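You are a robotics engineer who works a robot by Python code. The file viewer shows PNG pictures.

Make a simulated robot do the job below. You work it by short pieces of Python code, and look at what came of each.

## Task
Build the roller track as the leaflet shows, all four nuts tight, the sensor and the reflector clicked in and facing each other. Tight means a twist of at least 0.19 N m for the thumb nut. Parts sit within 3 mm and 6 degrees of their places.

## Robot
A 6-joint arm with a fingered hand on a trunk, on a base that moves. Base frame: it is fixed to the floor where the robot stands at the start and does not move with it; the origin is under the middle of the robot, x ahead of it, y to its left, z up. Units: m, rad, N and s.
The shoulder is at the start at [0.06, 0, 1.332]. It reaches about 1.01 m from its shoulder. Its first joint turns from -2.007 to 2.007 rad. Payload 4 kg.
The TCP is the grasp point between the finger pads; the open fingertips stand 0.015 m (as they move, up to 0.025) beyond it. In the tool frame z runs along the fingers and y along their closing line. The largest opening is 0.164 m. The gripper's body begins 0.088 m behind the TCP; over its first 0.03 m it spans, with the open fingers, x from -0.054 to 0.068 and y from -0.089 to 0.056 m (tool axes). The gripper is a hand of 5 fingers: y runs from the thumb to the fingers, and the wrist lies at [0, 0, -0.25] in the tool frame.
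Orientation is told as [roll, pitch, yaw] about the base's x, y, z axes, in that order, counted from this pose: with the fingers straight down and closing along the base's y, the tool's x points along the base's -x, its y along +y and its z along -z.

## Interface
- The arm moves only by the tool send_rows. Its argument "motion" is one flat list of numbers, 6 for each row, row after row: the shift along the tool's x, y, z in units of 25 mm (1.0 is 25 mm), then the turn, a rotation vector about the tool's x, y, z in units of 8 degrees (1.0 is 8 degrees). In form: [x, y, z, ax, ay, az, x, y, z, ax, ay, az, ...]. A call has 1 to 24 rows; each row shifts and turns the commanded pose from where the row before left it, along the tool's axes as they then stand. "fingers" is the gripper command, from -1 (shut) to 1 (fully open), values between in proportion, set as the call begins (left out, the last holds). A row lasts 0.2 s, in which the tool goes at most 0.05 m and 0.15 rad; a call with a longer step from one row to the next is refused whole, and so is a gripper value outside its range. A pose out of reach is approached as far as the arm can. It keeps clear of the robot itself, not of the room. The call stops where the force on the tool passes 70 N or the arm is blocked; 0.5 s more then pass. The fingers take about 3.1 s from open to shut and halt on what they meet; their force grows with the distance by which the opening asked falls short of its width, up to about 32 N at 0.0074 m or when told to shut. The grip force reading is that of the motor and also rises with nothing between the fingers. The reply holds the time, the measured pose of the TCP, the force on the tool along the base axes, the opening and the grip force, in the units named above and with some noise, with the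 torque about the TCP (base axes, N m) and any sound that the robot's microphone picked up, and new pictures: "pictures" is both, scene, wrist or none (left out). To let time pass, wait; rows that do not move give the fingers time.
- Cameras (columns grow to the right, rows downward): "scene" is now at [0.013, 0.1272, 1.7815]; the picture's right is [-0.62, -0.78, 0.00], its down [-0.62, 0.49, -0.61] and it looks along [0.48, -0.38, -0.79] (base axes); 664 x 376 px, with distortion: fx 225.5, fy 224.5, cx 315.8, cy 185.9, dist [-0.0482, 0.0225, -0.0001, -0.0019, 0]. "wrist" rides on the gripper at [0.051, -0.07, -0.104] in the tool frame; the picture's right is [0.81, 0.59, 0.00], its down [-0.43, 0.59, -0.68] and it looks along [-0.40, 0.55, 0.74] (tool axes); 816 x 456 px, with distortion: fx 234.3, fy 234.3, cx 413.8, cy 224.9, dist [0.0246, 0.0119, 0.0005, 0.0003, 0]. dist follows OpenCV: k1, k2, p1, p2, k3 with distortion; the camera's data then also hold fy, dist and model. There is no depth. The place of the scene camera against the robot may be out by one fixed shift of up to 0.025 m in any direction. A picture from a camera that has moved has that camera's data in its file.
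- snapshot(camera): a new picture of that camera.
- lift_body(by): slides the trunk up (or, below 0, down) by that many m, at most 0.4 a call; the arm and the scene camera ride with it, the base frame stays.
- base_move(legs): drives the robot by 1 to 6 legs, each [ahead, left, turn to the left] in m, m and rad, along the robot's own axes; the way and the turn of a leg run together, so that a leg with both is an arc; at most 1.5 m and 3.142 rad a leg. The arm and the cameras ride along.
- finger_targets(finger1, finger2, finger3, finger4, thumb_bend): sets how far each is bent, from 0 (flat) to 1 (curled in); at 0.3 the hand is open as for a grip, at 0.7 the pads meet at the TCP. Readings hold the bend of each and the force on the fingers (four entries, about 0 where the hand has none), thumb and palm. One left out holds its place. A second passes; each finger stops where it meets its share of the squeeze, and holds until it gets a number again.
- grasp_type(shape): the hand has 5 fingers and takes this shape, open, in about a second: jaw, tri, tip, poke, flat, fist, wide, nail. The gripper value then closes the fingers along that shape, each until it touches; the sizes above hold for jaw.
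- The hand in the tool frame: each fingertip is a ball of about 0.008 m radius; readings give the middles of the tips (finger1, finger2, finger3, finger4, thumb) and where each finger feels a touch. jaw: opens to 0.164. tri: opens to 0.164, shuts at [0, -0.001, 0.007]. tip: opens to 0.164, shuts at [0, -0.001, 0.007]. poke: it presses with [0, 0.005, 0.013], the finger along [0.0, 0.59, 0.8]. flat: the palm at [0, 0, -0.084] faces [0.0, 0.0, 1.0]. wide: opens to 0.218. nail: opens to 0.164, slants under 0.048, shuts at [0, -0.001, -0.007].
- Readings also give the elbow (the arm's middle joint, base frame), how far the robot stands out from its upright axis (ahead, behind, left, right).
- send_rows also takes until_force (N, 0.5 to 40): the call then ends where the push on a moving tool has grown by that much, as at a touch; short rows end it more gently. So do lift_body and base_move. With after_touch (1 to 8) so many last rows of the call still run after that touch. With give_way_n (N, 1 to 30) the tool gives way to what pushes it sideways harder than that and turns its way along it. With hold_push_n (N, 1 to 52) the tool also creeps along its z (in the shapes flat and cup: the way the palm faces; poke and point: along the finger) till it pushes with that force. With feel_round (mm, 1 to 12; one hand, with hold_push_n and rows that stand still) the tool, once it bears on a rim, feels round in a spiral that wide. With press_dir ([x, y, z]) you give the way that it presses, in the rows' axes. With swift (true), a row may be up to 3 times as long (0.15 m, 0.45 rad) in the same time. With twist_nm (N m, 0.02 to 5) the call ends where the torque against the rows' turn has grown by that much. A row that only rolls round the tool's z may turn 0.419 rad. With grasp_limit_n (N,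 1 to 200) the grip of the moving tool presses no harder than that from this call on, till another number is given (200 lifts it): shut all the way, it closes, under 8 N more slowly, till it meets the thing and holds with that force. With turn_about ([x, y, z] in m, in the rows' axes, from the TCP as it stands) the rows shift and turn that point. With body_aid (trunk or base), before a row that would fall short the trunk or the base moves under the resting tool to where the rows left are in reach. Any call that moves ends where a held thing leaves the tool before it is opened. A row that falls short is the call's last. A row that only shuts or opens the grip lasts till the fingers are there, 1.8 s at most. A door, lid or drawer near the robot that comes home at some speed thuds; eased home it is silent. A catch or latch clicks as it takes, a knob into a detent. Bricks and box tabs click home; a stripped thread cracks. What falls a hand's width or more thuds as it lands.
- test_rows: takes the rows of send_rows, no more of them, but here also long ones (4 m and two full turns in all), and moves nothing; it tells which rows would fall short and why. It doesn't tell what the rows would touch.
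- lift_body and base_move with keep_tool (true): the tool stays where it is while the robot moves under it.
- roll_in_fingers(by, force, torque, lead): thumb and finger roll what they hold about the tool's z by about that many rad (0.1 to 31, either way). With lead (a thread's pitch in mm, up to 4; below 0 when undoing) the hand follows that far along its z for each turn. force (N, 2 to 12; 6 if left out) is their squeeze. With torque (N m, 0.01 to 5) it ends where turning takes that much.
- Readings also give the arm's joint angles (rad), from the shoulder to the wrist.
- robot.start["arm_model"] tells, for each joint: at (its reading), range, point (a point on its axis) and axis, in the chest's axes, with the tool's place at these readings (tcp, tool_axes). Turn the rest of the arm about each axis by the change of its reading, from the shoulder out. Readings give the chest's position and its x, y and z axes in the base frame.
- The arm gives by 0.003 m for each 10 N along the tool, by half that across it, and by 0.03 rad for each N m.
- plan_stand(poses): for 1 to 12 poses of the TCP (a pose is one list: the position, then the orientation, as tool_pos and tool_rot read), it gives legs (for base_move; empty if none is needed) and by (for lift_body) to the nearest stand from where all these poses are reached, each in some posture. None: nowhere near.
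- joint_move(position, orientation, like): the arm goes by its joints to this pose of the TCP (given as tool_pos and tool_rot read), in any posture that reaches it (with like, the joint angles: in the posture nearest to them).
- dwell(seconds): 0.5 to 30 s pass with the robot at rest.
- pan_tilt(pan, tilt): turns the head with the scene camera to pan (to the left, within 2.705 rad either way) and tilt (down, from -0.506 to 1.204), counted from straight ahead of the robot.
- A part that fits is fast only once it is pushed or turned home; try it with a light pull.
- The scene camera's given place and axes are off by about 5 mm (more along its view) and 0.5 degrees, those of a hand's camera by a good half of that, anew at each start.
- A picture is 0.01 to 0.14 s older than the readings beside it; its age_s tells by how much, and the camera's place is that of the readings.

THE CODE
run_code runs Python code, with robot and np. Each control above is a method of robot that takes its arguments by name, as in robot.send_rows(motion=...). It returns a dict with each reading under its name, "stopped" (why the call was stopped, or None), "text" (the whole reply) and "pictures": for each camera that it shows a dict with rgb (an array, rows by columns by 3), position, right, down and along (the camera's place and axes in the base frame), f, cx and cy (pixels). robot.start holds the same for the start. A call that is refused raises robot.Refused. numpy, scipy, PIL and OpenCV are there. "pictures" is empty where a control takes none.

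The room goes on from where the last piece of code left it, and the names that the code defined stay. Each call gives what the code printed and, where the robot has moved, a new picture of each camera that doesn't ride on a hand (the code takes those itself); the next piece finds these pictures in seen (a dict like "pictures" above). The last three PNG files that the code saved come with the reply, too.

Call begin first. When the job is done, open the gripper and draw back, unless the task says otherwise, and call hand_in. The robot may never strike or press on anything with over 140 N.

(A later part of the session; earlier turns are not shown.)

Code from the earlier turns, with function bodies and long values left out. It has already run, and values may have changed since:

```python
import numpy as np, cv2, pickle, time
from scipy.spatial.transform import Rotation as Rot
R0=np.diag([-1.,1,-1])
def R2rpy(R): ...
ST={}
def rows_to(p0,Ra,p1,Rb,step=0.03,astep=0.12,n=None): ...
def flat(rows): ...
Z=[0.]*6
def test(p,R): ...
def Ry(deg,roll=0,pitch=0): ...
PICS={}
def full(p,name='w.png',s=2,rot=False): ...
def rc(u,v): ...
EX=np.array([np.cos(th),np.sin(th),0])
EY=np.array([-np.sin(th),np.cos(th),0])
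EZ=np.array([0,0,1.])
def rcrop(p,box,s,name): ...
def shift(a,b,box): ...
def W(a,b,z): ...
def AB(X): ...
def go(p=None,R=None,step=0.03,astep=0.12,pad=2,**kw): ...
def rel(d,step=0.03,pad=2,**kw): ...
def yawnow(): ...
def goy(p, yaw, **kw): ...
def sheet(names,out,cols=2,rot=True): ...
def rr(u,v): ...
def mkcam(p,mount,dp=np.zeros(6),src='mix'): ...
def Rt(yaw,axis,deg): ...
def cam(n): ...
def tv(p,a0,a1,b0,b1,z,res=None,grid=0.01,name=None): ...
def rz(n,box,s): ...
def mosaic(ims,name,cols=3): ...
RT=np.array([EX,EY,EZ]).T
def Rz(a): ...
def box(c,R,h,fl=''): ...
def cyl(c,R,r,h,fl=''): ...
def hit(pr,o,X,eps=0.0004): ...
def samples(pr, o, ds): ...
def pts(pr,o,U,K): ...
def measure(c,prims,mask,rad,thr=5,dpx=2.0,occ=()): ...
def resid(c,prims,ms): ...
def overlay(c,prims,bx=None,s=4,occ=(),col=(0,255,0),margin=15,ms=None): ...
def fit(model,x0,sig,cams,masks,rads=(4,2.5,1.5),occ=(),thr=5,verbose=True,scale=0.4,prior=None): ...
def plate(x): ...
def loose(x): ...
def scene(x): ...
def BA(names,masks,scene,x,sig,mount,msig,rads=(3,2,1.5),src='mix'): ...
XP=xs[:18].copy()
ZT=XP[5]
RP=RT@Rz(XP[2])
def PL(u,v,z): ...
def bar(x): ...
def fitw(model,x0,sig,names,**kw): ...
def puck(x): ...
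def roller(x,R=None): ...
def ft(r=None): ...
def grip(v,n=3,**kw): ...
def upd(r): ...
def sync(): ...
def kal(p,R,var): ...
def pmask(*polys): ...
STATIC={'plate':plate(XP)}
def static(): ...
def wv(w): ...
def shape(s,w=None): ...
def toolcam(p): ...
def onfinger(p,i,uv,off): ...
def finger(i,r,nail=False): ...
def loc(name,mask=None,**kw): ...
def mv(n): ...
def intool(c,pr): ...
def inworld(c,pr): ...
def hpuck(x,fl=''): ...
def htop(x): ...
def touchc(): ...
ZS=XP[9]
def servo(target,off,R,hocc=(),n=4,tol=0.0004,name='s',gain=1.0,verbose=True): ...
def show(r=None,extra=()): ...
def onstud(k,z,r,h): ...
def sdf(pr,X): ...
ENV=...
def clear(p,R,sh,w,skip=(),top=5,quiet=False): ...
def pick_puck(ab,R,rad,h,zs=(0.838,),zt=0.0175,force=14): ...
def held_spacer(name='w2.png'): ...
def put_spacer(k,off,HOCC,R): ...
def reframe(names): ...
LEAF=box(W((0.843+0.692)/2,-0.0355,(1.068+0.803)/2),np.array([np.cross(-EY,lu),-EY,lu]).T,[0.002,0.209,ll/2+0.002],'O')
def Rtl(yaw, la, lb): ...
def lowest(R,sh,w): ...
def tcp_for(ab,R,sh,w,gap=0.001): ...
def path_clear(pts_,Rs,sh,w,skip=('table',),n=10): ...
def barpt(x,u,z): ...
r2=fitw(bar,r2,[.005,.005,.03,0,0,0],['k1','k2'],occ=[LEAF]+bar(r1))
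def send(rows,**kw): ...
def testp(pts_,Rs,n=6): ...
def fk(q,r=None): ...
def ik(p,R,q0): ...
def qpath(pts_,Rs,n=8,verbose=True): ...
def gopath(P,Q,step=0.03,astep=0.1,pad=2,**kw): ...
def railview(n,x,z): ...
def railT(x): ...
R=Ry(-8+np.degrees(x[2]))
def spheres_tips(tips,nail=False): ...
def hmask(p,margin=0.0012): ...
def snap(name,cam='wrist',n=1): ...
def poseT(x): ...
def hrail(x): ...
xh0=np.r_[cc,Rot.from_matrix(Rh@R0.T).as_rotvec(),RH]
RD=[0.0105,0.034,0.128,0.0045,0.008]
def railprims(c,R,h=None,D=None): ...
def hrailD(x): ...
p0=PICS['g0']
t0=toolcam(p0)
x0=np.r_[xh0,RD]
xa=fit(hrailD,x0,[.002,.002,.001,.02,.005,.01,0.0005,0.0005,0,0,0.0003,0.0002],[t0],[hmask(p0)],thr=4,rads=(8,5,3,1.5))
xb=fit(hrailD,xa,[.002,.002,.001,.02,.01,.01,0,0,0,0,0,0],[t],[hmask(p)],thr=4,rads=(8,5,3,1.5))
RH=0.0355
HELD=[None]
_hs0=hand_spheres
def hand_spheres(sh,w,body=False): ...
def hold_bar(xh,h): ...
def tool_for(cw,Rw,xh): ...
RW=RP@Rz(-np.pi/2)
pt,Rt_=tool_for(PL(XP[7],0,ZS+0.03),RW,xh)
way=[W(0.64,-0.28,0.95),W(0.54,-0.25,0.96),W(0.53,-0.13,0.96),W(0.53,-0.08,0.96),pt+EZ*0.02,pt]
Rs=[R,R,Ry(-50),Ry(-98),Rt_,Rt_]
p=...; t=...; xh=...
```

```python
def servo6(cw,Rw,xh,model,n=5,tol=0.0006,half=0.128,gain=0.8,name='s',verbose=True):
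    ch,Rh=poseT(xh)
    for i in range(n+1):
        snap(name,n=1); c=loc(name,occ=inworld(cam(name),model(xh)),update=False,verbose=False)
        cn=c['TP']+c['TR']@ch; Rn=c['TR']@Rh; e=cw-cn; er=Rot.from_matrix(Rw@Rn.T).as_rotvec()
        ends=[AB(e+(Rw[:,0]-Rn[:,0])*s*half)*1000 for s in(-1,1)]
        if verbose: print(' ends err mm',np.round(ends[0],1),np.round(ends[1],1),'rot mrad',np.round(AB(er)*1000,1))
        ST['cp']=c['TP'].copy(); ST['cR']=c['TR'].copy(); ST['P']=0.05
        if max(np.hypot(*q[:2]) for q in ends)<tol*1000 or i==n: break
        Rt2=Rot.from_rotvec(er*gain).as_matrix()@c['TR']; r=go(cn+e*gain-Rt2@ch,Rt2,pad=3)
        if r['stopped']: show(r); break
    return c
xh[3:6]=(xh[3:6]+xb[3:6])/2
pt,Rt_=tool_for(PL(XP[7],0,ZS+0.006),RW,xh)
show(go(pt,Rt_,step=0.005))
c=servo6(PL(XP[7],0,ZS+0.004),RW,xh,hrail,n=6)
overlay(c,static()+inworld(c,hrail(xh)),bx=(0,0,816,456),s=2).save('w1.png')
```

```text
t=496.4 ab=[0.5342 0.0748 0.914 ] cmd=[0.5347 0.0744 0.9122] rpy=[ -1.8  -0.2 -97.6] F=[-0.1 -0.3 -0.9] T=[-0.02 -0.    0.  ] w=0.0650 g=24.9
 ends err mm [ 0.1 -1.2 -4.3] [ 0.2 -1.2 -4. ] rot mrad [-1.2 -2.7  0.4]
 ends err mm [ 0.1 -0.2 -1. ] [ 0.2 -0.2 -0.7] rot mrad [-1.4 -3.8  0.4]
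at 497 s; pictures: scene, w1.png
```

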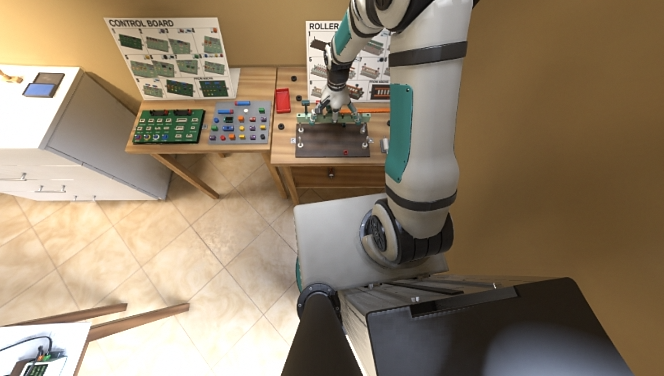

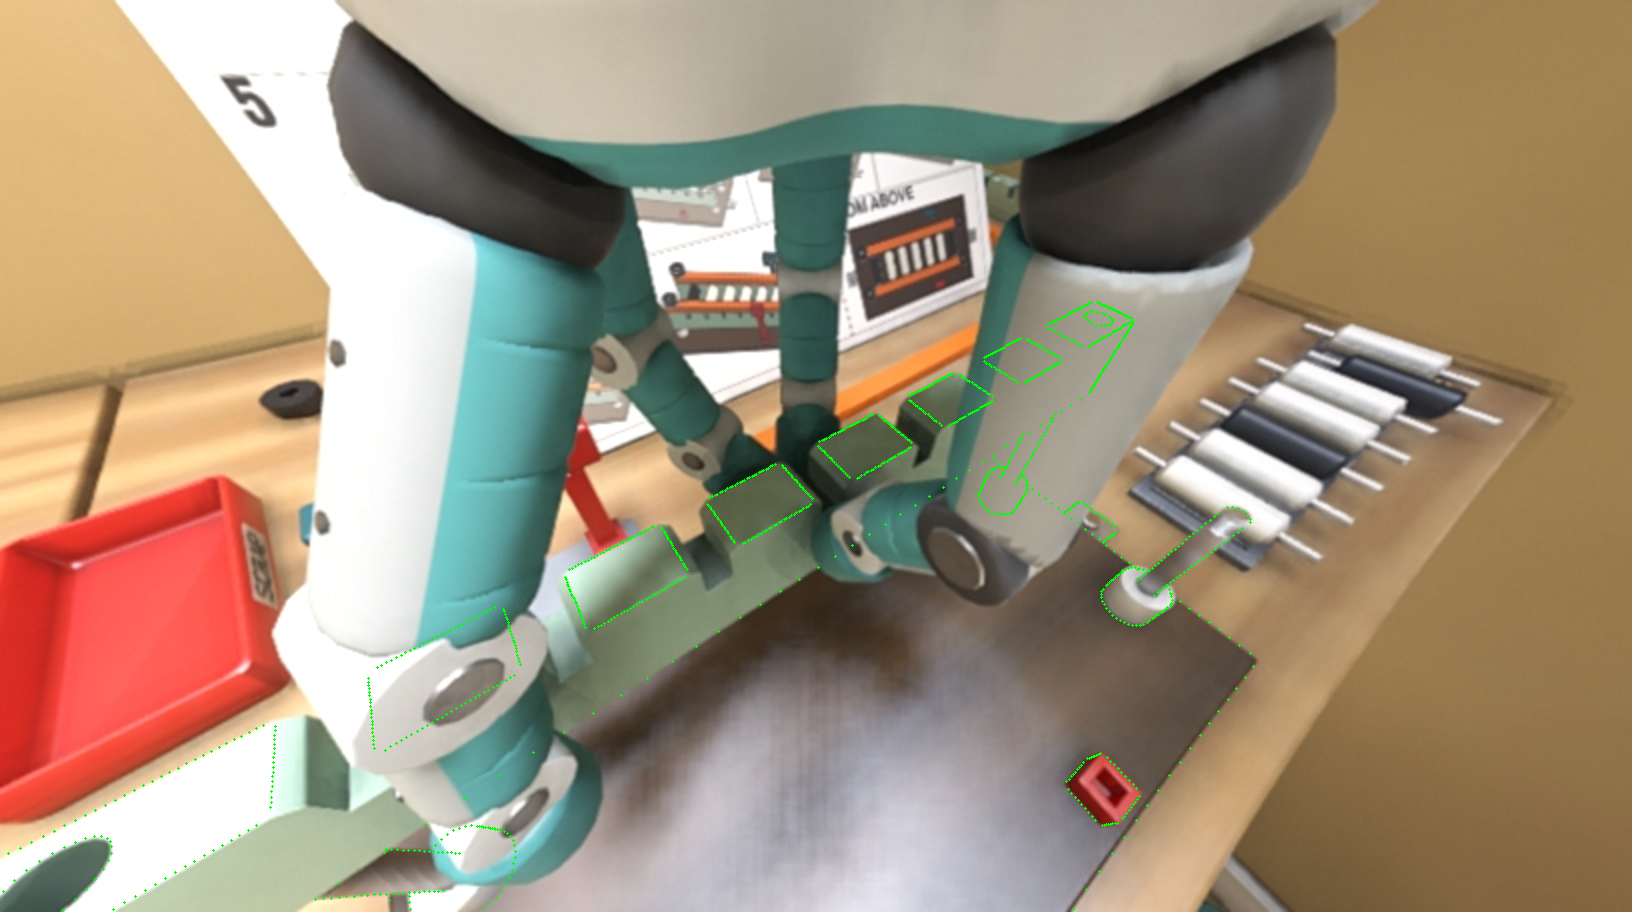

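```python
def held_state(model,xh,cw,Rw,sig=(.002,.002,.002,.03,.03,.02,0),img=None):
    p=snap('s',n=2); t=toolcam(p)
    x=fit(model,xh,sig,[t],[hmask(p)],thr=4,rads=(8,4,2,1.5),verbose=False)
    c=loc('s',occ=inworld(cam('s'),model(x)),update=False,verbose=False); ch,Rh=poseT(x)
    cn=c['TP']+c['TR']@ch; Rn=c['TR']@Rh
    print(' in hand d',np.round((x-xh)[:6]*1000,1),'ends rel. target',[np.round(AB(cn-cw+(Rn[:,0]-Rw[:,0])*s*0.128)*1000,1) for s in(-1,1)])
    if img: overlay(c,static()+inworld(c,model(x)),bx=(0,0,816,456),s=2).save(img)
    return x
r=rel(-EZ*0.010,step=0.001,until_force=2); show(r)
x_=held_state(hrail,xh,PL(XP[7],0,ZS),RW,img='w1.png')
```

```text
t=500.1 ab=[0.5341 0.0741 0.9009] cmd=[0.5347 0.0745 0.9008] rpy=[ -1.8  -0.2 -97.6] F=[-0.3  0.1 -1. ] T=[0.02 0.01 0.03] w=0.0650 g=23.8
 in hand d [ 0.  -0.1 -0.2 -3.3 -0.8  1. ] ends rel. target [array([-0.5, -0.1, -4.5]), array([-0.9, -0.1, -4.4])]
at 500 s; pictures: scene, w1.png
```

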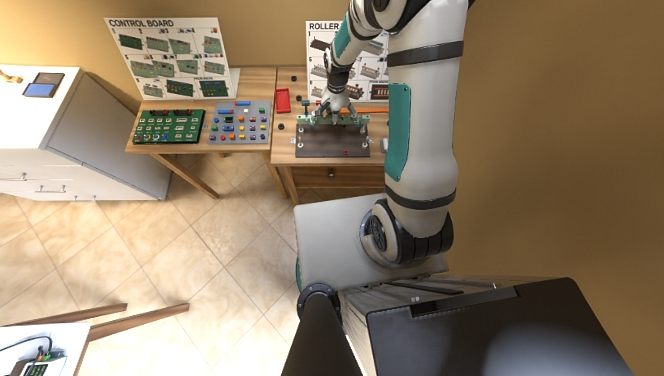

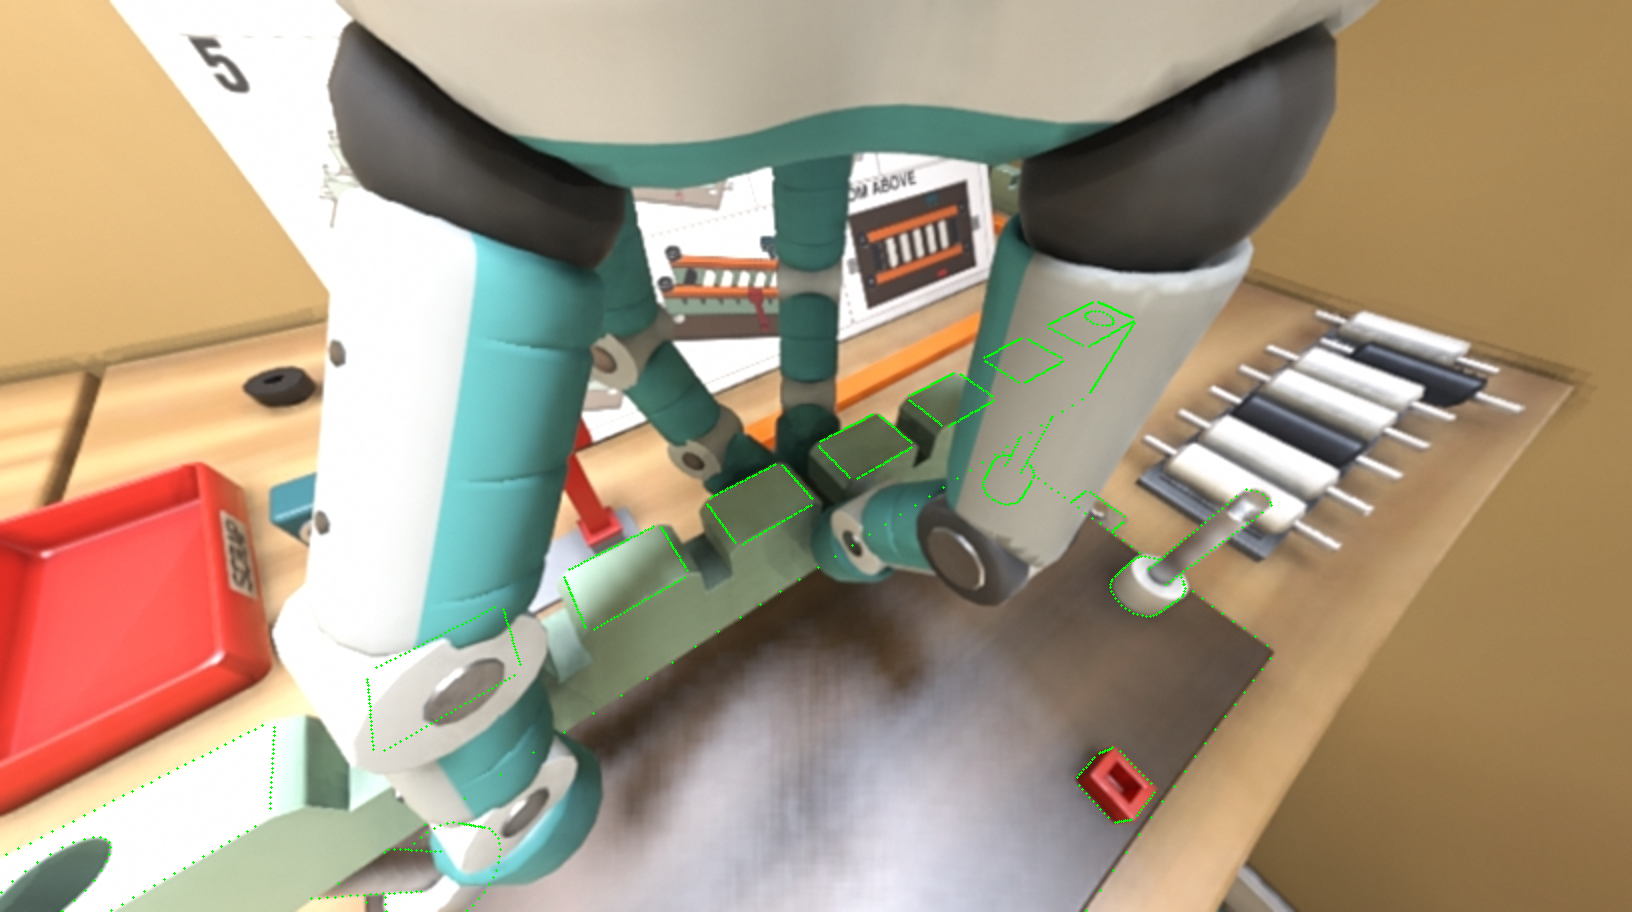

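```python
ZR=ZT+0.016
pt,Rt_=tool_for(PL(XP[7],0,ZR+0.025),RW,xh)
r=go(pt,None,step=0.003,until_force=5); show(r)
x_=held_state(hrail,xh,PL(XP[7],0,ZR),RW)
if not r['stopped']:
    r=rel(-EZ*0.021,step=0.003,until_force=5); show(r)
    if not r['stopped']: r=rel(-EZ*0.008,step=0.001,until_force=4); show(r)
    x_=held_state(hrail,xh,PL(XP[7],0,ZR),RW,img='w1.png')
```

```text
t=502.5 ab=[0.5343 0.0739 0.8763] cmd=[0.5348 0.0744 0.8766] rpy=[ -1.9  -0.3 -97.6] F=[ 0.3 -0.2 -0.7] T=[-0.02 -0.01  0.02] w=0.0650 g=24.0
 in hand d [ 0.  -0.  -0.1 -4.1  0.2  0. ] ends rel. target [array([-0.1, -0.4, 24.8]), array([-0.4, -0.4, 24.8])]
t=504.7 ab=[0.5338 0.0733 0.8551] cmd=[0.5348 0.0744 0.8556] rpy=[ -1.8  -0.2 -97.6] F=[1.1 3.  0. ] T=[ 0.02 -0.02 -0.04] w=0.0650 g=24.6
t=506.8 ab=[0.5348 0.0736 0.8524] cmd=[0.5348 0.0736 0.8524] rpy=[ -1.8  -0.3 -97.6] F=[ 0.6 -0.6  0. ] T=[ 0.01 -0.01  0.  ] w=0.0650 g=24.9 STOP: stopped in row 8: the force on the tool changed by as much as was asked
 in hand d [ 0.   0.  -0.2 -3.7 -1.4  0.6] ends rel. target [array([ 0.1, -0.4,  1. ]), array([-0.1, -0.4,  1.4])]
at 507 s; pictures: scene, w1.png
```

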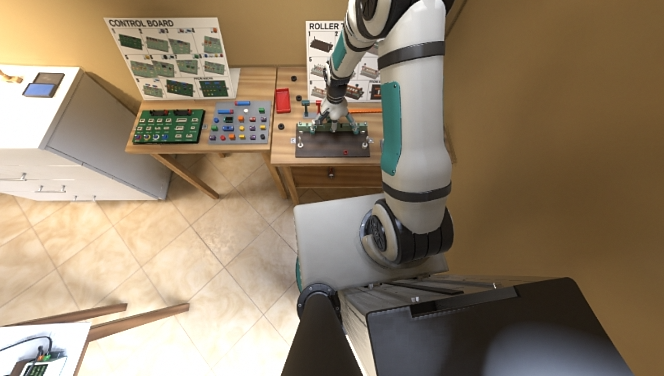

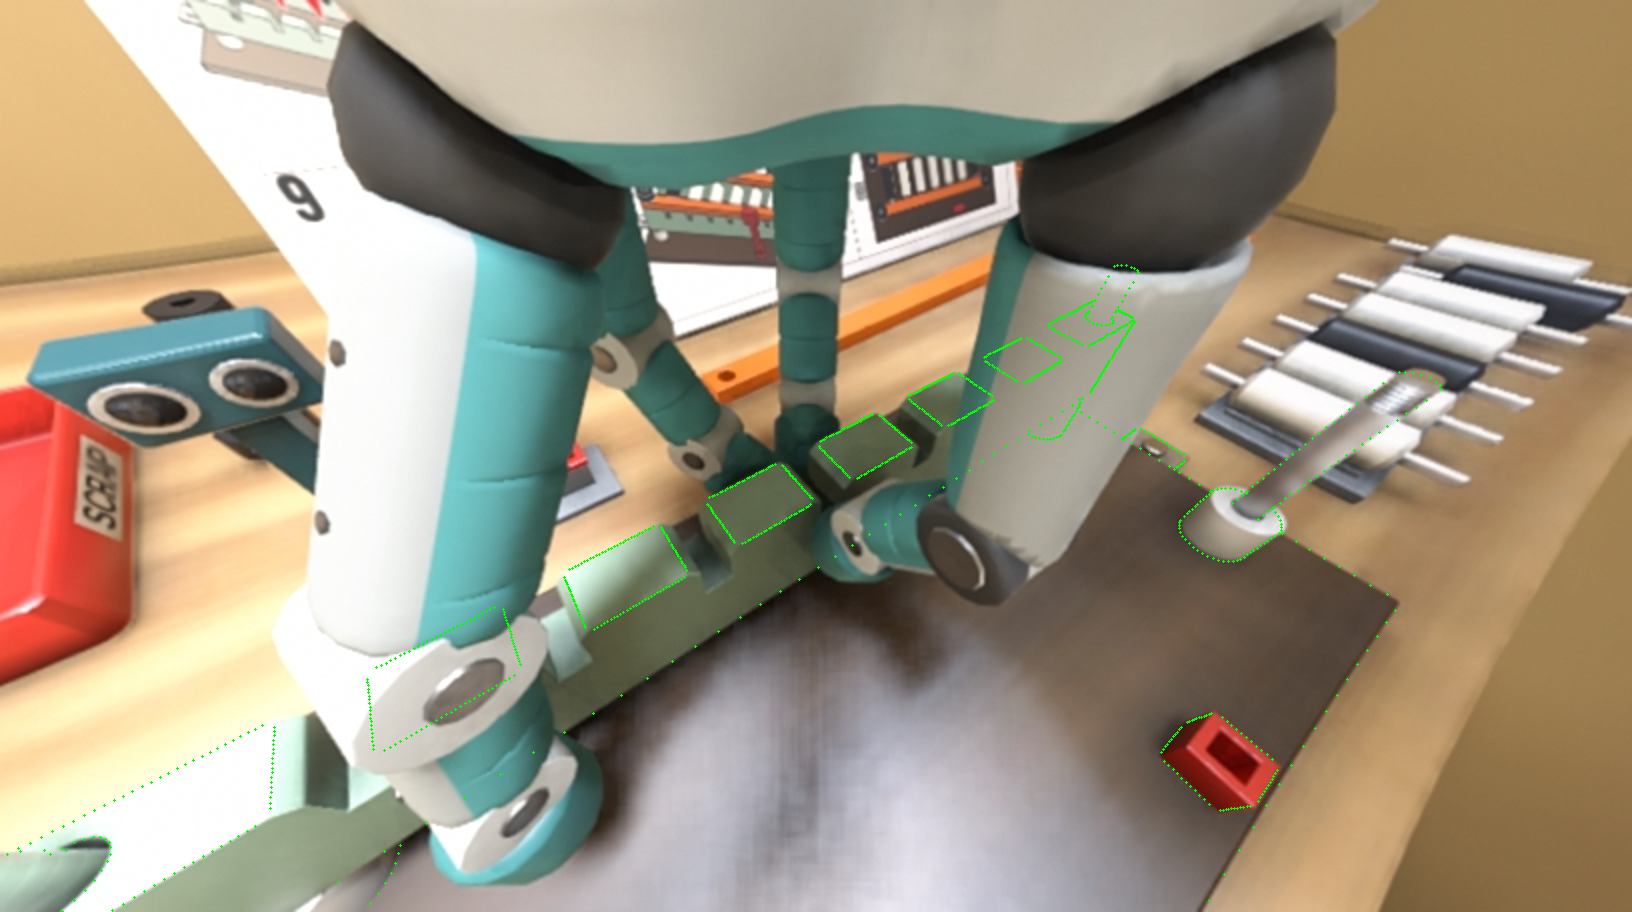

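```python
r=grip(wv(0.034),n=6); show(r); ft(); HELD[0]=None
r=rel(EZ*0.08,step=0.01,until_force=5); show(r)
def railP(x): return railprims(PL(x[0],x[1],x[2]),RP@Rz(-np.pi/2+x[3]))
snap('s',n=2); c=loc('s',occ=railP([XP[7],0,ZR,0]))
x=fit(railP,[XP[7],0,ZR,0],[.001,.001,.002,.005],[c],[hmask(c)],thr=4)
overlay(c,static()+railP(x),bx=(0,0,816,456),s=2).save('w1.png')
STATIC['railB']=railP([XP[7],0,ZR,0])
for lb in(8,10,12,14):
  for u in(0,-0.02):
    R_=Rtl(-188+np.degrees(r2[2]),0,lb); p=barpt(r2,u,0.017)-R_[:,2]*0.007+R_[:,1]*0.0015
    print(lb,u,[(k,round(float(v)*1000,1)) for k,v in clear(p,R_,'tip',0.03,quiet=True)])
```

```text
t=508.9 ab=[0.5346 0.0738 0.8523] cmd=[0.5348 0.0736 0.8524] rpy=[ -1.8  -0.2 -97.6] F=[-0.   0.2  0.4] T=[0.02 0.01 0.  ] w=0.0339 g=0.0
tip w 0.0339 bend [0.0, 0.62, 0.62, 0.0, 0.62] [[111.4, -36.1, -9.2], [13.1, 19.6, 6.2], [-15.8, 20.0, 6.7], [-112.6, -37.6, -11.4], [0.1, -24.5, 6.4]]
t=512.8 ab=[0.5345 0.073  0.9316] cmd=[0.5346 0.0733 0.932 ] rpy=[ -1.8  -0.2 -97.6] F=[ 0.3 -0.6  0. ] T=[-0.01 -0.    0.  ] w=0.0339 g=0.0
loc s TP [0.5353 0.0734 0.9323] -cmd [0.6 0.1 0.3] rot [-0.2  0.2  1.1] sd [0.18 0.22 0.19 1.26 1.17 0.66] n 176 med 0.13
fit [ 0.0358 -0.0003  0.8262  0.0027] sd(mm) [0.09 0.05 0.19 0.68] n 240 med 0.1
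8 0 [('wallR', -4.3), ('r2', 3.6), ('table', 6.0), ('s2', 8.9), ('leaf', 28.0)]
8 -0.02 [('wallR', -4.6), ('r2', 3.6), ('table', 6.0), ('s2', 8.9), ('leaf', 28.8)]
10 0 [('wallR', -2.5), ('r2', 3.4), ('table', 5.3), ('s2', 7.9), ('leaf', 24.6)]
10 -0.02 [('wallR', -2.8), ('r2', 3.4), ('table', 5.3), ('s2', 7.9), ('leaf', 25.0)]
12 0 [('wallR', -0.7), ('r2', 3.3), ('table', 4.5), ('s2', 6.8), ('leaf', 21.5)]
12 -0.02 [('wallR', -0.9), ('r2', 3.3), ('table', 4.5), ('s2', 6.8), ('leaf', 21.3)]
14 0 [('wallR', 1.2), ('r2', 3.1), ('table', 3.8), ('s2', 5.8), ('leaf', 18.5)]
14 -0.02 [('wallR', 1.0), ('r2', 3.1), ('table', 3.8), ('s2', 5.8), ('leaf', 17.8)]
at 513 s; pictures: scene, w1.png
```

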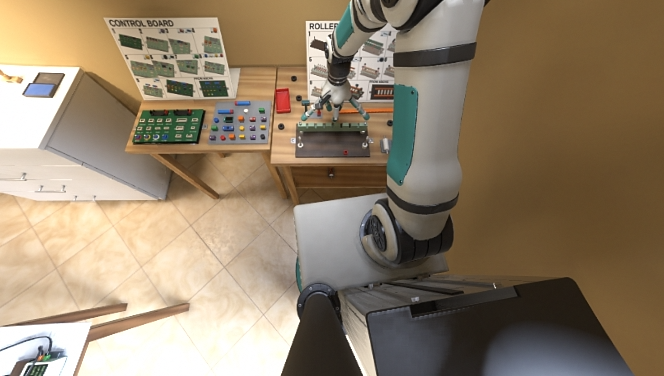

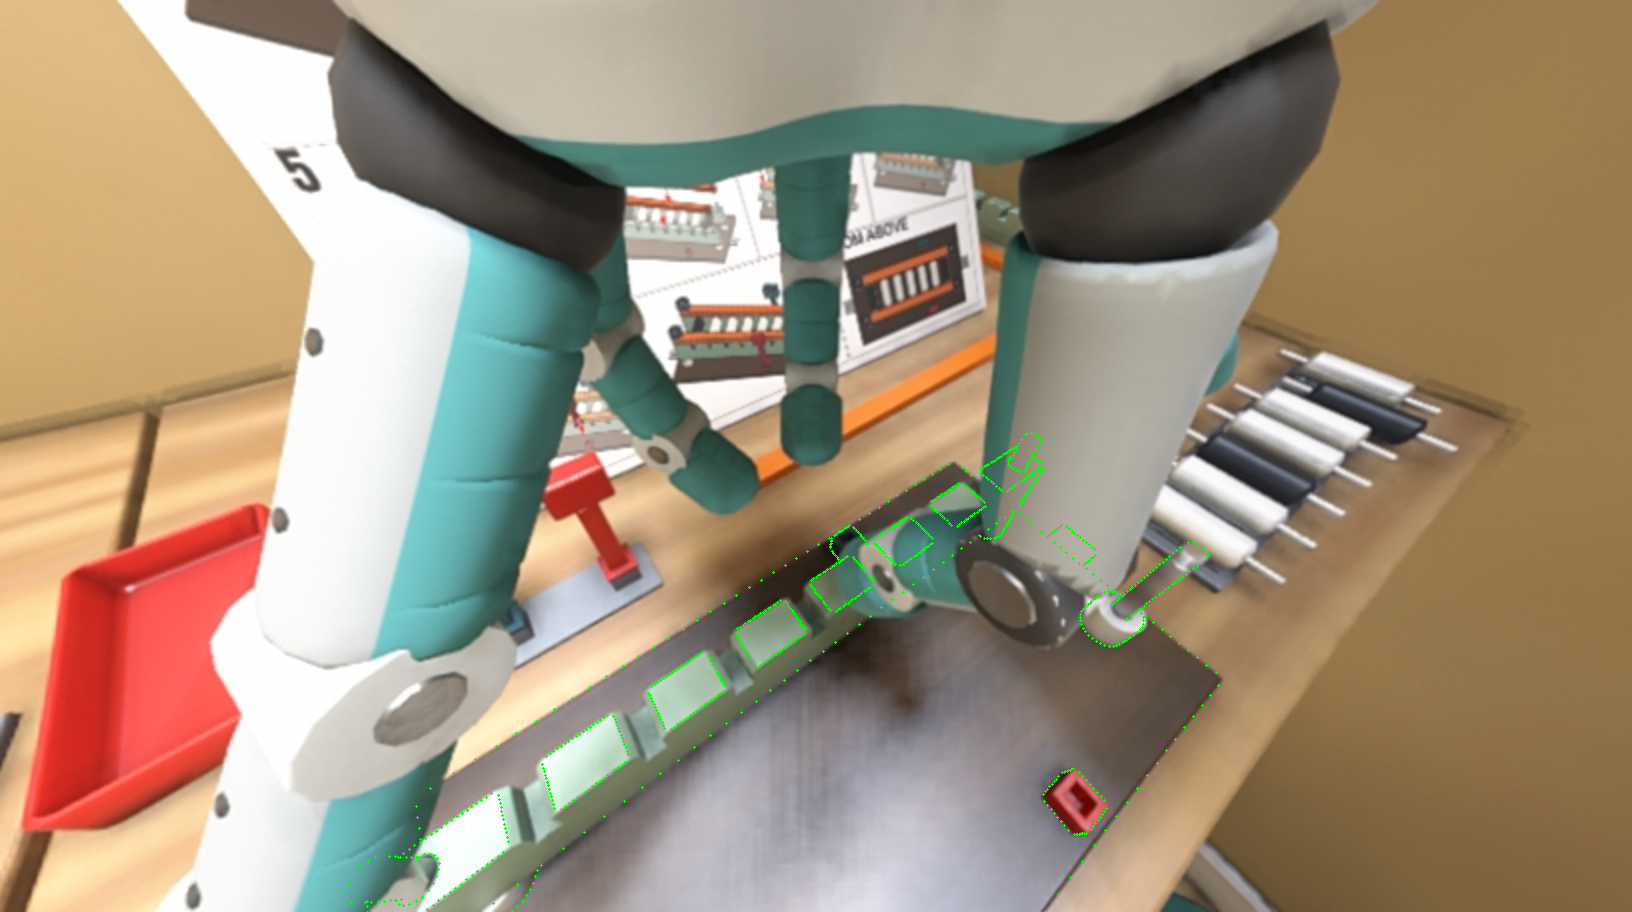

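```python
ZR=0.826; STATIC['railB']=railP([XP[7],0,ZR,0])
grip(wv(0.030),n=3)
R=Rtl(-188+np.degrees(r2[2]),0,12)
way=[W(0.53,0.0,0.96),W(0.53,-0.20,0.96),W(0.60,-0.33,0.92),W(0.715,-0.355,0.885)]; Rs=[Ry(-130),Ry(-188),R,R]
if qpath(way,Rs) and path_clear(way,Rs,'tip',0.03)>0.008:
    r=gopath(way,Rs,step=0.02,astep=0.1); show(r,['joint angles'])
    r=rel(-EY*0.035,step=0.0015,until_force=1.5); show(r,['touch'])
    C,Rr=hand_spheres('tip',0.03,True); print('model min b',(AB(ST['p']+C@ST['R'].T)[:,1]-Rr).min())
    show(rel(EY*0.006,step=0.003))
    p=snap('s',n=2); c=cam('s')
    x=fit(railT,[*r2[:3],RH],[.003,.003,.01,0.0005],[c],[hmask(c)],occ=[LEAF],thr=3,rads=(6,3,1.5))
    overlay(c,railT(x),bx=(0,0,816,456),s=2).save('w1.png')
```

```text
q end [ 0.54  1.15  0.95 -0.23  0.97  1.29] min|q6| 0.68 max|q5| 0.28 margin 0.45 err 0.0000
path [('leaf', 8.6), ('wallR', 20.1), ('r2', 37.7), ('s2', 55.2), ('railB', 59.0)]
t=522.1 ab=[ 0.7132 -0.3539  0.8829] cmd=[ 0.7144 -0.3553  0.8832] rpy=[ 11.9  -0.2 173. ] F=[ 0.3 -0.1 -0.3] T=[0.   0.   0.02] w=0.0309 g=0.0 | joint angles: [0.538, 1.136, 0.0, 0.981, -0.236, 0.955, 1.292]
t=526.7 ab=[ 0.715  -0.3801  0.8878] cmd=[ 0.715  -0.3801  0.8878] rpy=[ 12.   -0.2 173. ] F=[-1.1  0.  -0.2] T=[ 0.01  0.01 -0.01] w=0.0307 g=0.0 STOP: stopped in row 20: the force on the tool changed by as much as was asked
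model min b -0.42706242804710476
t=527.5 ab=[ 0.7139 -0.3751  0.8849] cmd=[ 0.7145 -0.3746  0.8863] rpy=[ 11.9  -0.2 173. ] F=[0.2 0.2 0.1] T=[-0.03 -0.    0.02] w=0.0307 g=0.1
fit [ 0.7172 -0.3764  0.0176  0.0353] sd(mm) [0.05 0.12 1.04 0.14] n 227 med 0.2
at 528 s; pictures: scene, w1.png
```

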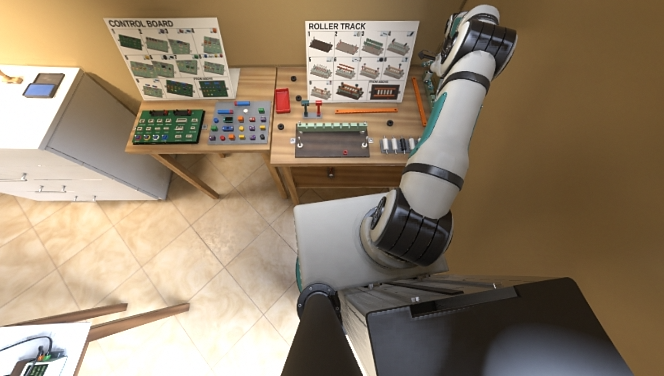

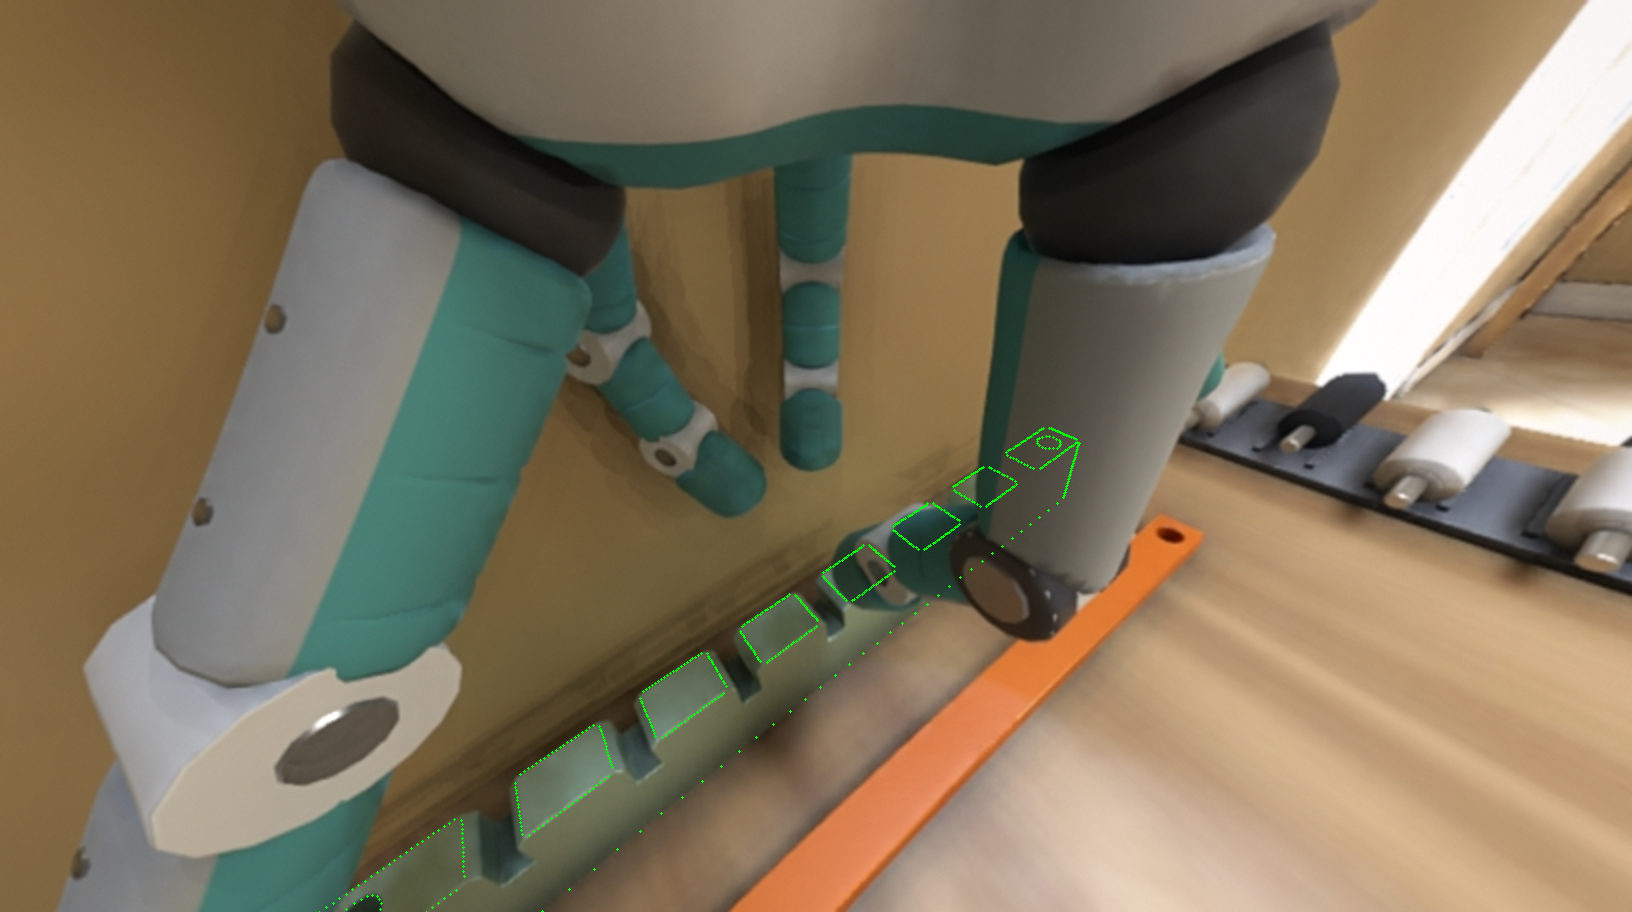

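```python
ENV['wallR']=[box(W(0.5,-0.426-0.5,1),RT,[2,0.5,2])]
ST['cp']=c['TP'].copy(); ST['cR']=c['TR'].copy()
R=Rtl(-188+np.degrees(x[2]),0,12); pg=barpt(x,0,0.0185)-R[:,2]*0.007+R[:,1]*0.0012; print(AB(pg))
r=go(pg+EZ*0.03,R,step=0.005,until_force=3); show(r)
if not r['stopped']: r=go(pg,R,step=0.003,until_force=3); show(r,['touch'])
p=snap('s',n=2); c=cam('s')
x2=fit(railT,x,[.003,.003,.01,0],[c],[hmask(c)],occ=[LEAF],thr=3,rads=(6,3,1.5)); print(intool(c,railT(x2))[0][1])
overlay(c,railT(x2),bx=(0,0,816,456),s=2).save('w1.png')
```

```text
[ 0.7172 -0.3761  0.8265]
t=529.3 ab=[ 0.7156 -0.3762  0.8546] cmd=[ 0.7167 -0.3761  0.8559] rpy=[ 11.9  -0.2 173. ] F=[-0.1 -0.1  0. ] T=[-0.01 -0.01 -0.01] w=0.0307 g=0.0
t=531.9 ab=[ 0.7182 -0.3767  0.8287] cmd=[ 0.7175 -0.3762  0.8271] rpy=[ 11.9  -0.2 173. ] F=[-0.  -0.2 -0. ] T=[ 0.   -0.03  0.  ] w=0.0307 g=0.1
fit [ 0.7166 -0.376   0.0176  0.0353] sd(mm) [0.06 0.08 1.37 0.  ] n 246 med 0.22
[-0.002  -0.0019  0.0088]
at 532 s; pictures: scene, w1.png
```

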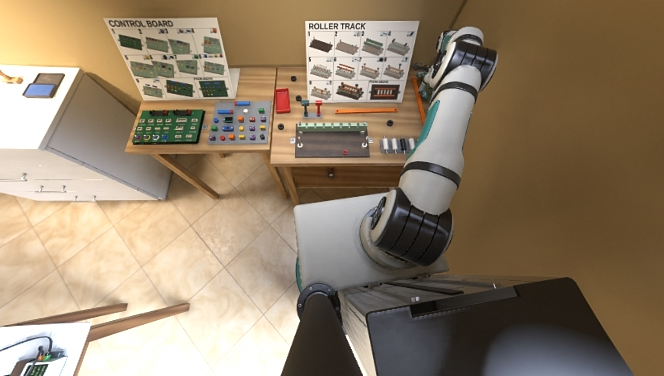

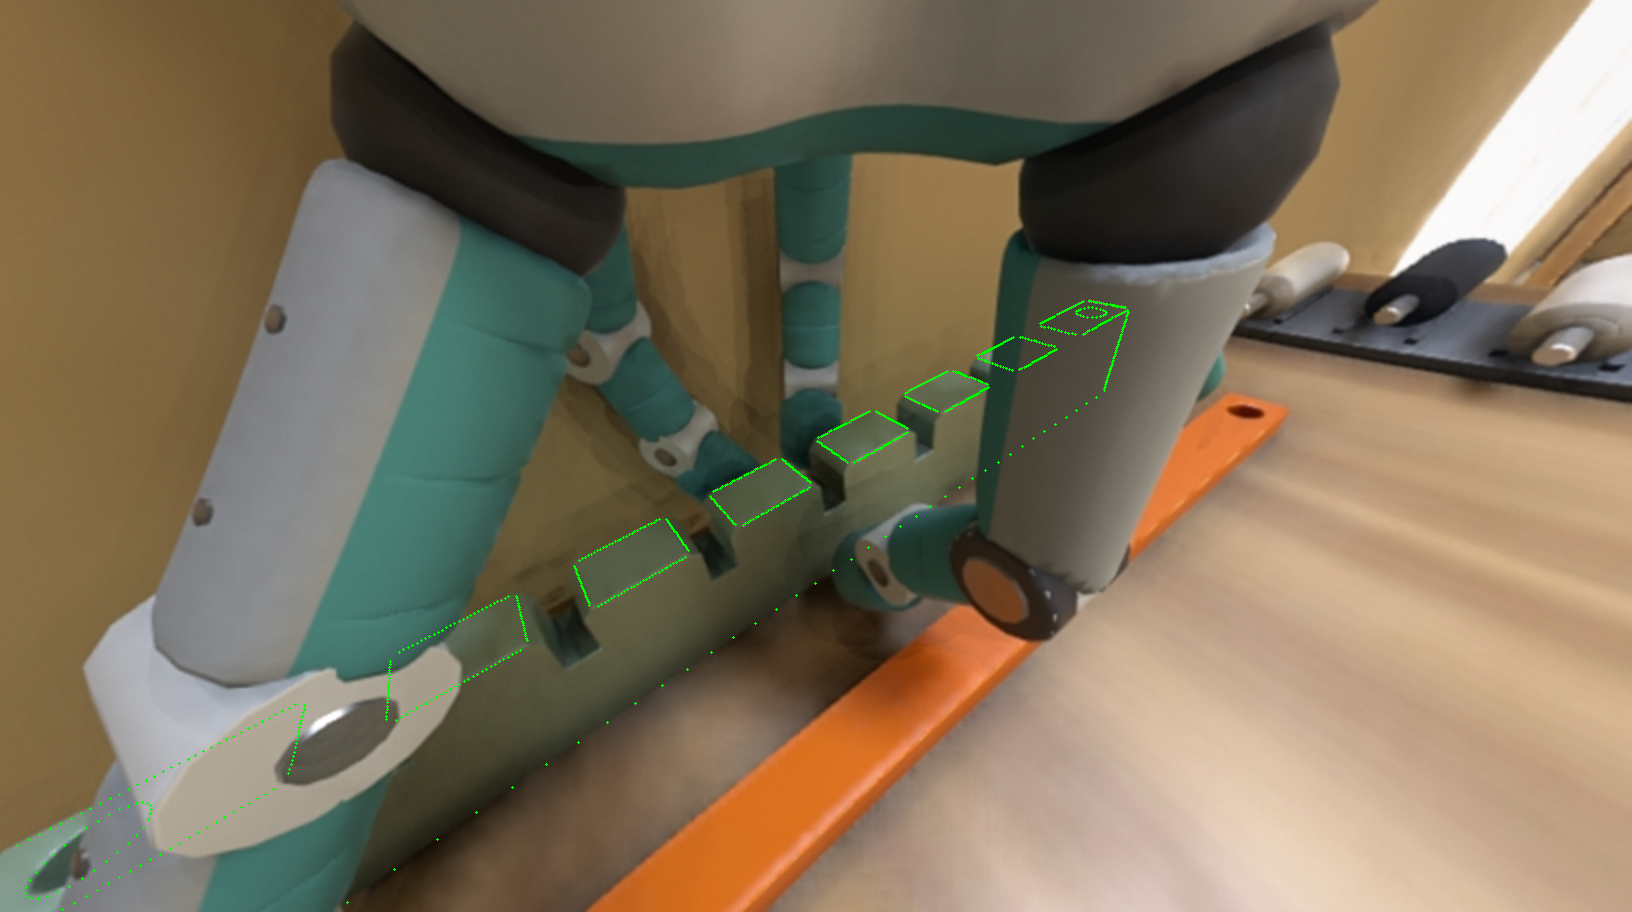

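```python
show(rel(-EX*0.0015-EZ*0.0005))
r=grip(-1,n=6,grasp_limit_n=24); show(r,['finger forces','touch']); ft()
r=rel(EZ*0.02+EY*0.003,step=0.003); show(r,['finger forces','touch'])
r=upd(robot.finger_targets(finger1=0.4,finger4=0.4)); r=send([Z]*5); ft()
p=snap('g1',n=3); t=toolcam(p)
best=[]
for roll in(0.21,0.1,0.0):
    Rh=Rot.from_rotvec([-roll,0,0]).as_matrix()@R0
    for sg in(1,-1):
        Rh=Rot.from_rotvec([sg*roll,0,0]).as_matrix()@R0; cc=np.array([0,-0.0012,0.006])-Rh[:,2]*0.0195
        y=fit(hrail,np.r_[cc,sg*roll,0,0,RH],[.002,.002,.002,.1,.02,.02,0],[t],[hmask(p)],thr=3,rads=(8,5,3,1.5),verbose=False)
        ms=measure(t,hrail(y),hmask(p),1.5,3); rs=resid(t,hrail(y),ms); best.append(((np.abs(rs)<0.4).sum(),y)); print(best[-1])
xh=max(best,key=lambda b:b[0])[1]
overlay(t,hrail(xh),bx=(0,150,560,456),s=3).save('w1.png')
```

```text
t=533.0 ab=[ 0.7165 -0.3763  0.8271] cmd=[ 0.7161 -0.3763  0.8267] rpy=[ 11.9  -0.2 173. ] F=[-0.1 -0.2 -0.1] T=[-0.03 -0.    0.01] w=0.0307 g=0.0
t=535.9 ab=[ 0.7167 -0.3759  0.8272] cmd=[ 0.7161 -0.3763  0.8267] rpy=[ 11.9  -0.2 173. ] F=[0.  0.  0.1] T=[-0.   -0.04  0.01] w=0.0154 g=23.8 | finger forces: [0.0, 10.9, 12.5, 0.0, 23.0, 0.1] | touch: [None, [0.0071, 0.0068, 0.0053], [-0.0075, 0.0074, 0.0054], None, [0.0001, -0.0104, 0.0071]]
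tip w 0.0154 bend [0.27, 0.68, 0.68, 0.25, 0.66] [[89.4, -28.9, 5.3], [8.5, 11.9, 5.5], [-7.9, 11.5, 6.0], [-91.8, -29.0, 4.5], [0.1, -13.6, 5.3]]
t=537.8 ab=[ 0.7156 -0.3732  0.8465] cmd=[ 0.716  -0.3732  0.8467] rpy=[ 11.9  -0.2 173. ] F=[ 0.3  0.1 -1. ] T=[ 0.04  0.04 -0.01] w=0.0157 g=24.3 | finger forces: [0.0, 11.7, 13.7, 0.0, 25.3, 0.0] | touch: [None, [0.0086, 0.0063, 0.0053], [-0.0081, 0.0064, 0.0056], None, [0.0001, -0.0093, 0.007]]
fingers w 0.0652 bend [0.33, 0.68, 0.68, 0.34, 0.66] [[79.5, -25.2, 7.2], [8.2, 11.3, 4.8], [-7.7, 10.8, 5.9], [-78.1, -24.1, 6.2], [-0.1, -15.2, 5.8]]
(np.int64(202), array([ 0.0003, -0.0036,  0.0253,  0.0803,  0.0136,  0.0099,  0.0355]))
(np.int64(80), array([-0.    ,  0.0035,  0.0243, -0.2025,  0.006 , -0.0028,  0.0355]))
(np.int64(200), array([ 0.0003, -0.0036,  0.0253,  0.0798,  0.0136,  0.0098,  0.0355]))
(np.int64(202), array([ 0.0003, -0.0036,  0.0253,  0.0788,  0.0136,  0.0101,  0.0355]))
(np.int64(202), array([ 0.0003, -0.0036,  0.0253,  0.0788,  0.0136,  0.0101,  0.0355]))
(np.int64(202), array([ 0.0003, -0.0036,  0.0253,  0.0788,  0.0136,  0.0101,  0.0355]))
at 540 s; pictures: scene, w1.png
```

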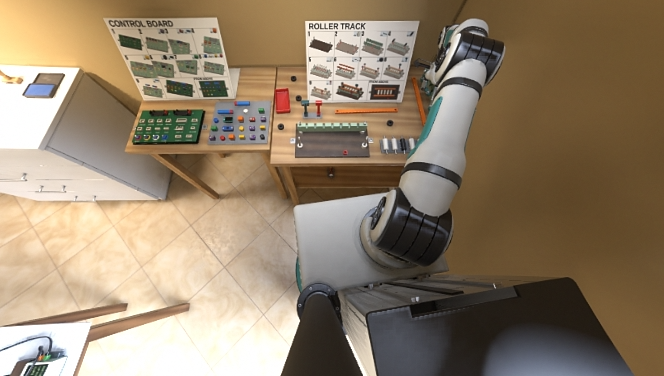

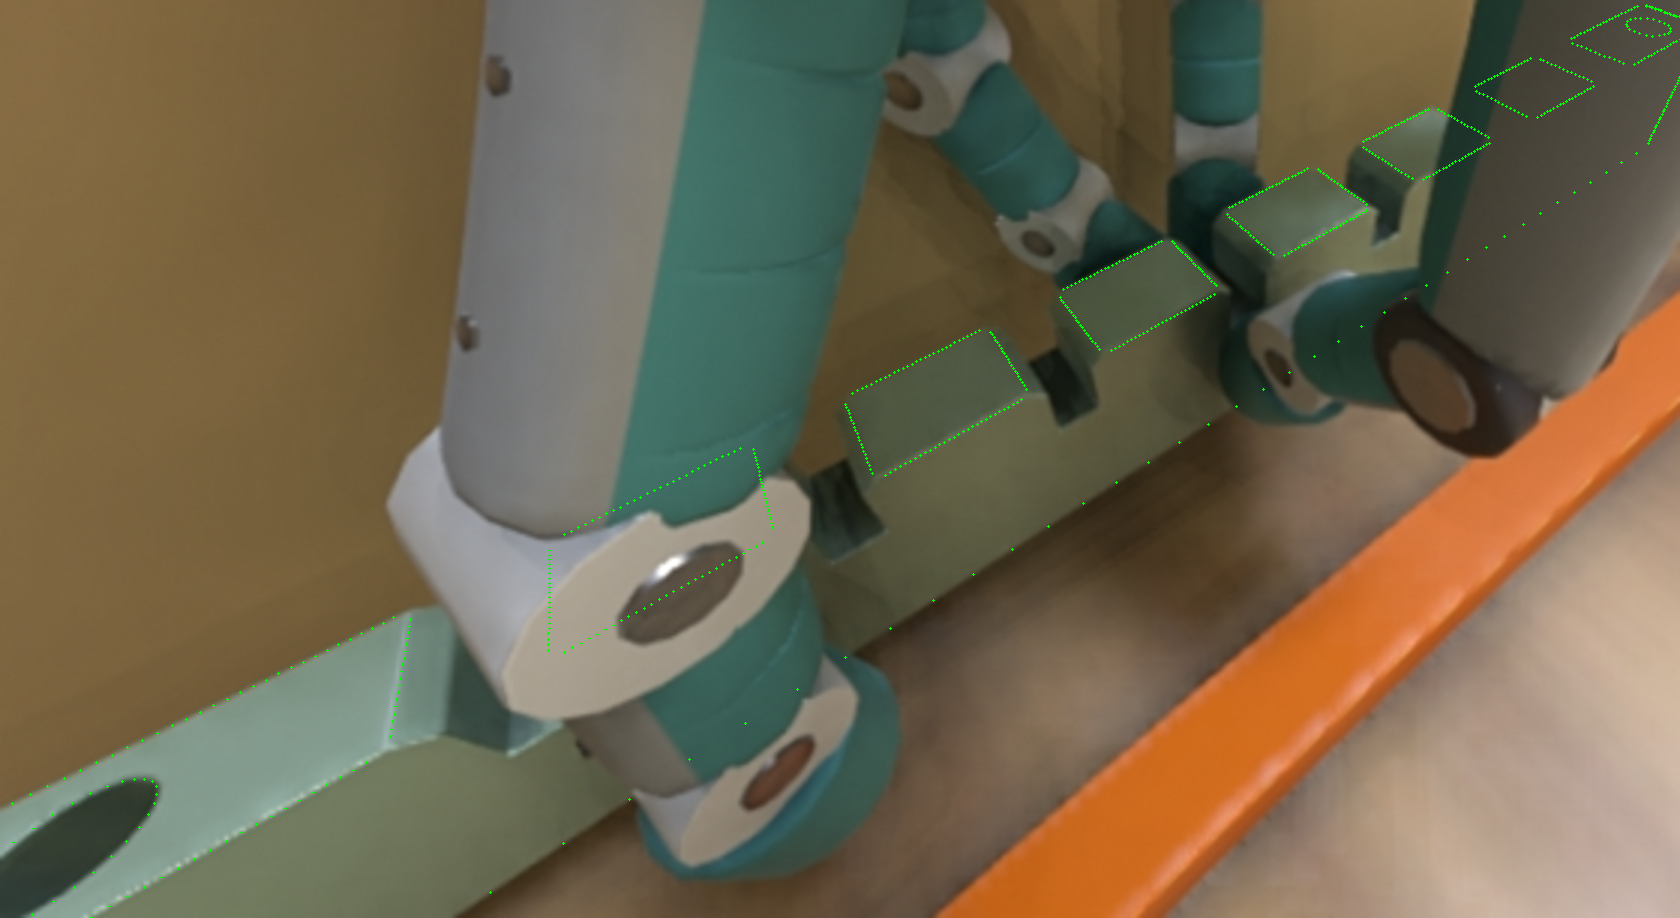

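```python
hold_bar(xh,RH); del ENV['r2']
pt,Rt_=tool_for(PL(-XP[7],0,ZS+0.03),RW,xh); print(AB(pt),np.degrees(R2rpy(Rt_)))
way=[W(0.70,-0.37,0.875),W(0.58,-0.36,0.90),W(0.53,-0.24,0.95),W(0.52,-0.14,0.96),W(0.50,-0.08,0.96),pt+EZ*0.02,pt]; Rs=[R,R,Ry(-187),Ry(-150),Ry(-98),Rt_,Rt_]
if qpath(way,Rs) and path_clear(way,Rs,'now',0)>0.005:
    r=gopath(way,Rs,step=0.015,astep=0.06); show(r,['finger forces'])
    p=snap('s',n=3); t=toolcam(p); xb=xh.copy()
    xh=fit(hrail,xh,[.002,.002,.001,.03,.01,.01,0],[t],[hmask(p)],thr=4,rads=(5,3,1.5))
    c=loc('s',occ=inworld(cam('s'),hrail(xh)))
    overlay(c,static()+inworld(c,hrail(xh)),bx=(0,0,816,456),s=2).save('w1.png')
```

```text
[0.4629 0.0745 0.9352] [  4.5948  -0.8021 -97.2568]
q end [-0.14  0.34  2.27 -0.08  0.46  0.34] min|q6| 0.46 max|q5| 0.30 margin 0.30 err 0.0000
path [('wallR', 9.8), ('leaf', 17.9), ('s2', 22.8), ('plate', 29.0), ('rollers', 37.4)]
t=555.0 ab=[0.4639 0.0746 0.9338] cmd=[0.464  0.0754 0.9329] rpy=[  4.5  -1.  -97.6] F=[ 0.2  0.2 -1. ] T=[ 0.02 -0.02 -0.04] w=0.0652 g=25.0 | finger forces: [0.0, 12.0, 13.4, 0.0, 25.2, 0.0]
fit [ 0.0005 -0.0031  0.0255  0.0619  0.0204  0.0107  0.0355] sd(mm) [0.04 0.14 0.1  3.28 1.23 1.14 0.  ] n 210 med 0.27
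loc s TP [0.4643 0.0749 0.9337] -cmd [ 0.3 -0.5  0.7] rot [ 2.8  0.1 -1.1] sd [0.18 0.2  0.25 1.19 1.34 0.77] n 128 med 0.16
at 555 s; pictures: scene, w1.png
```

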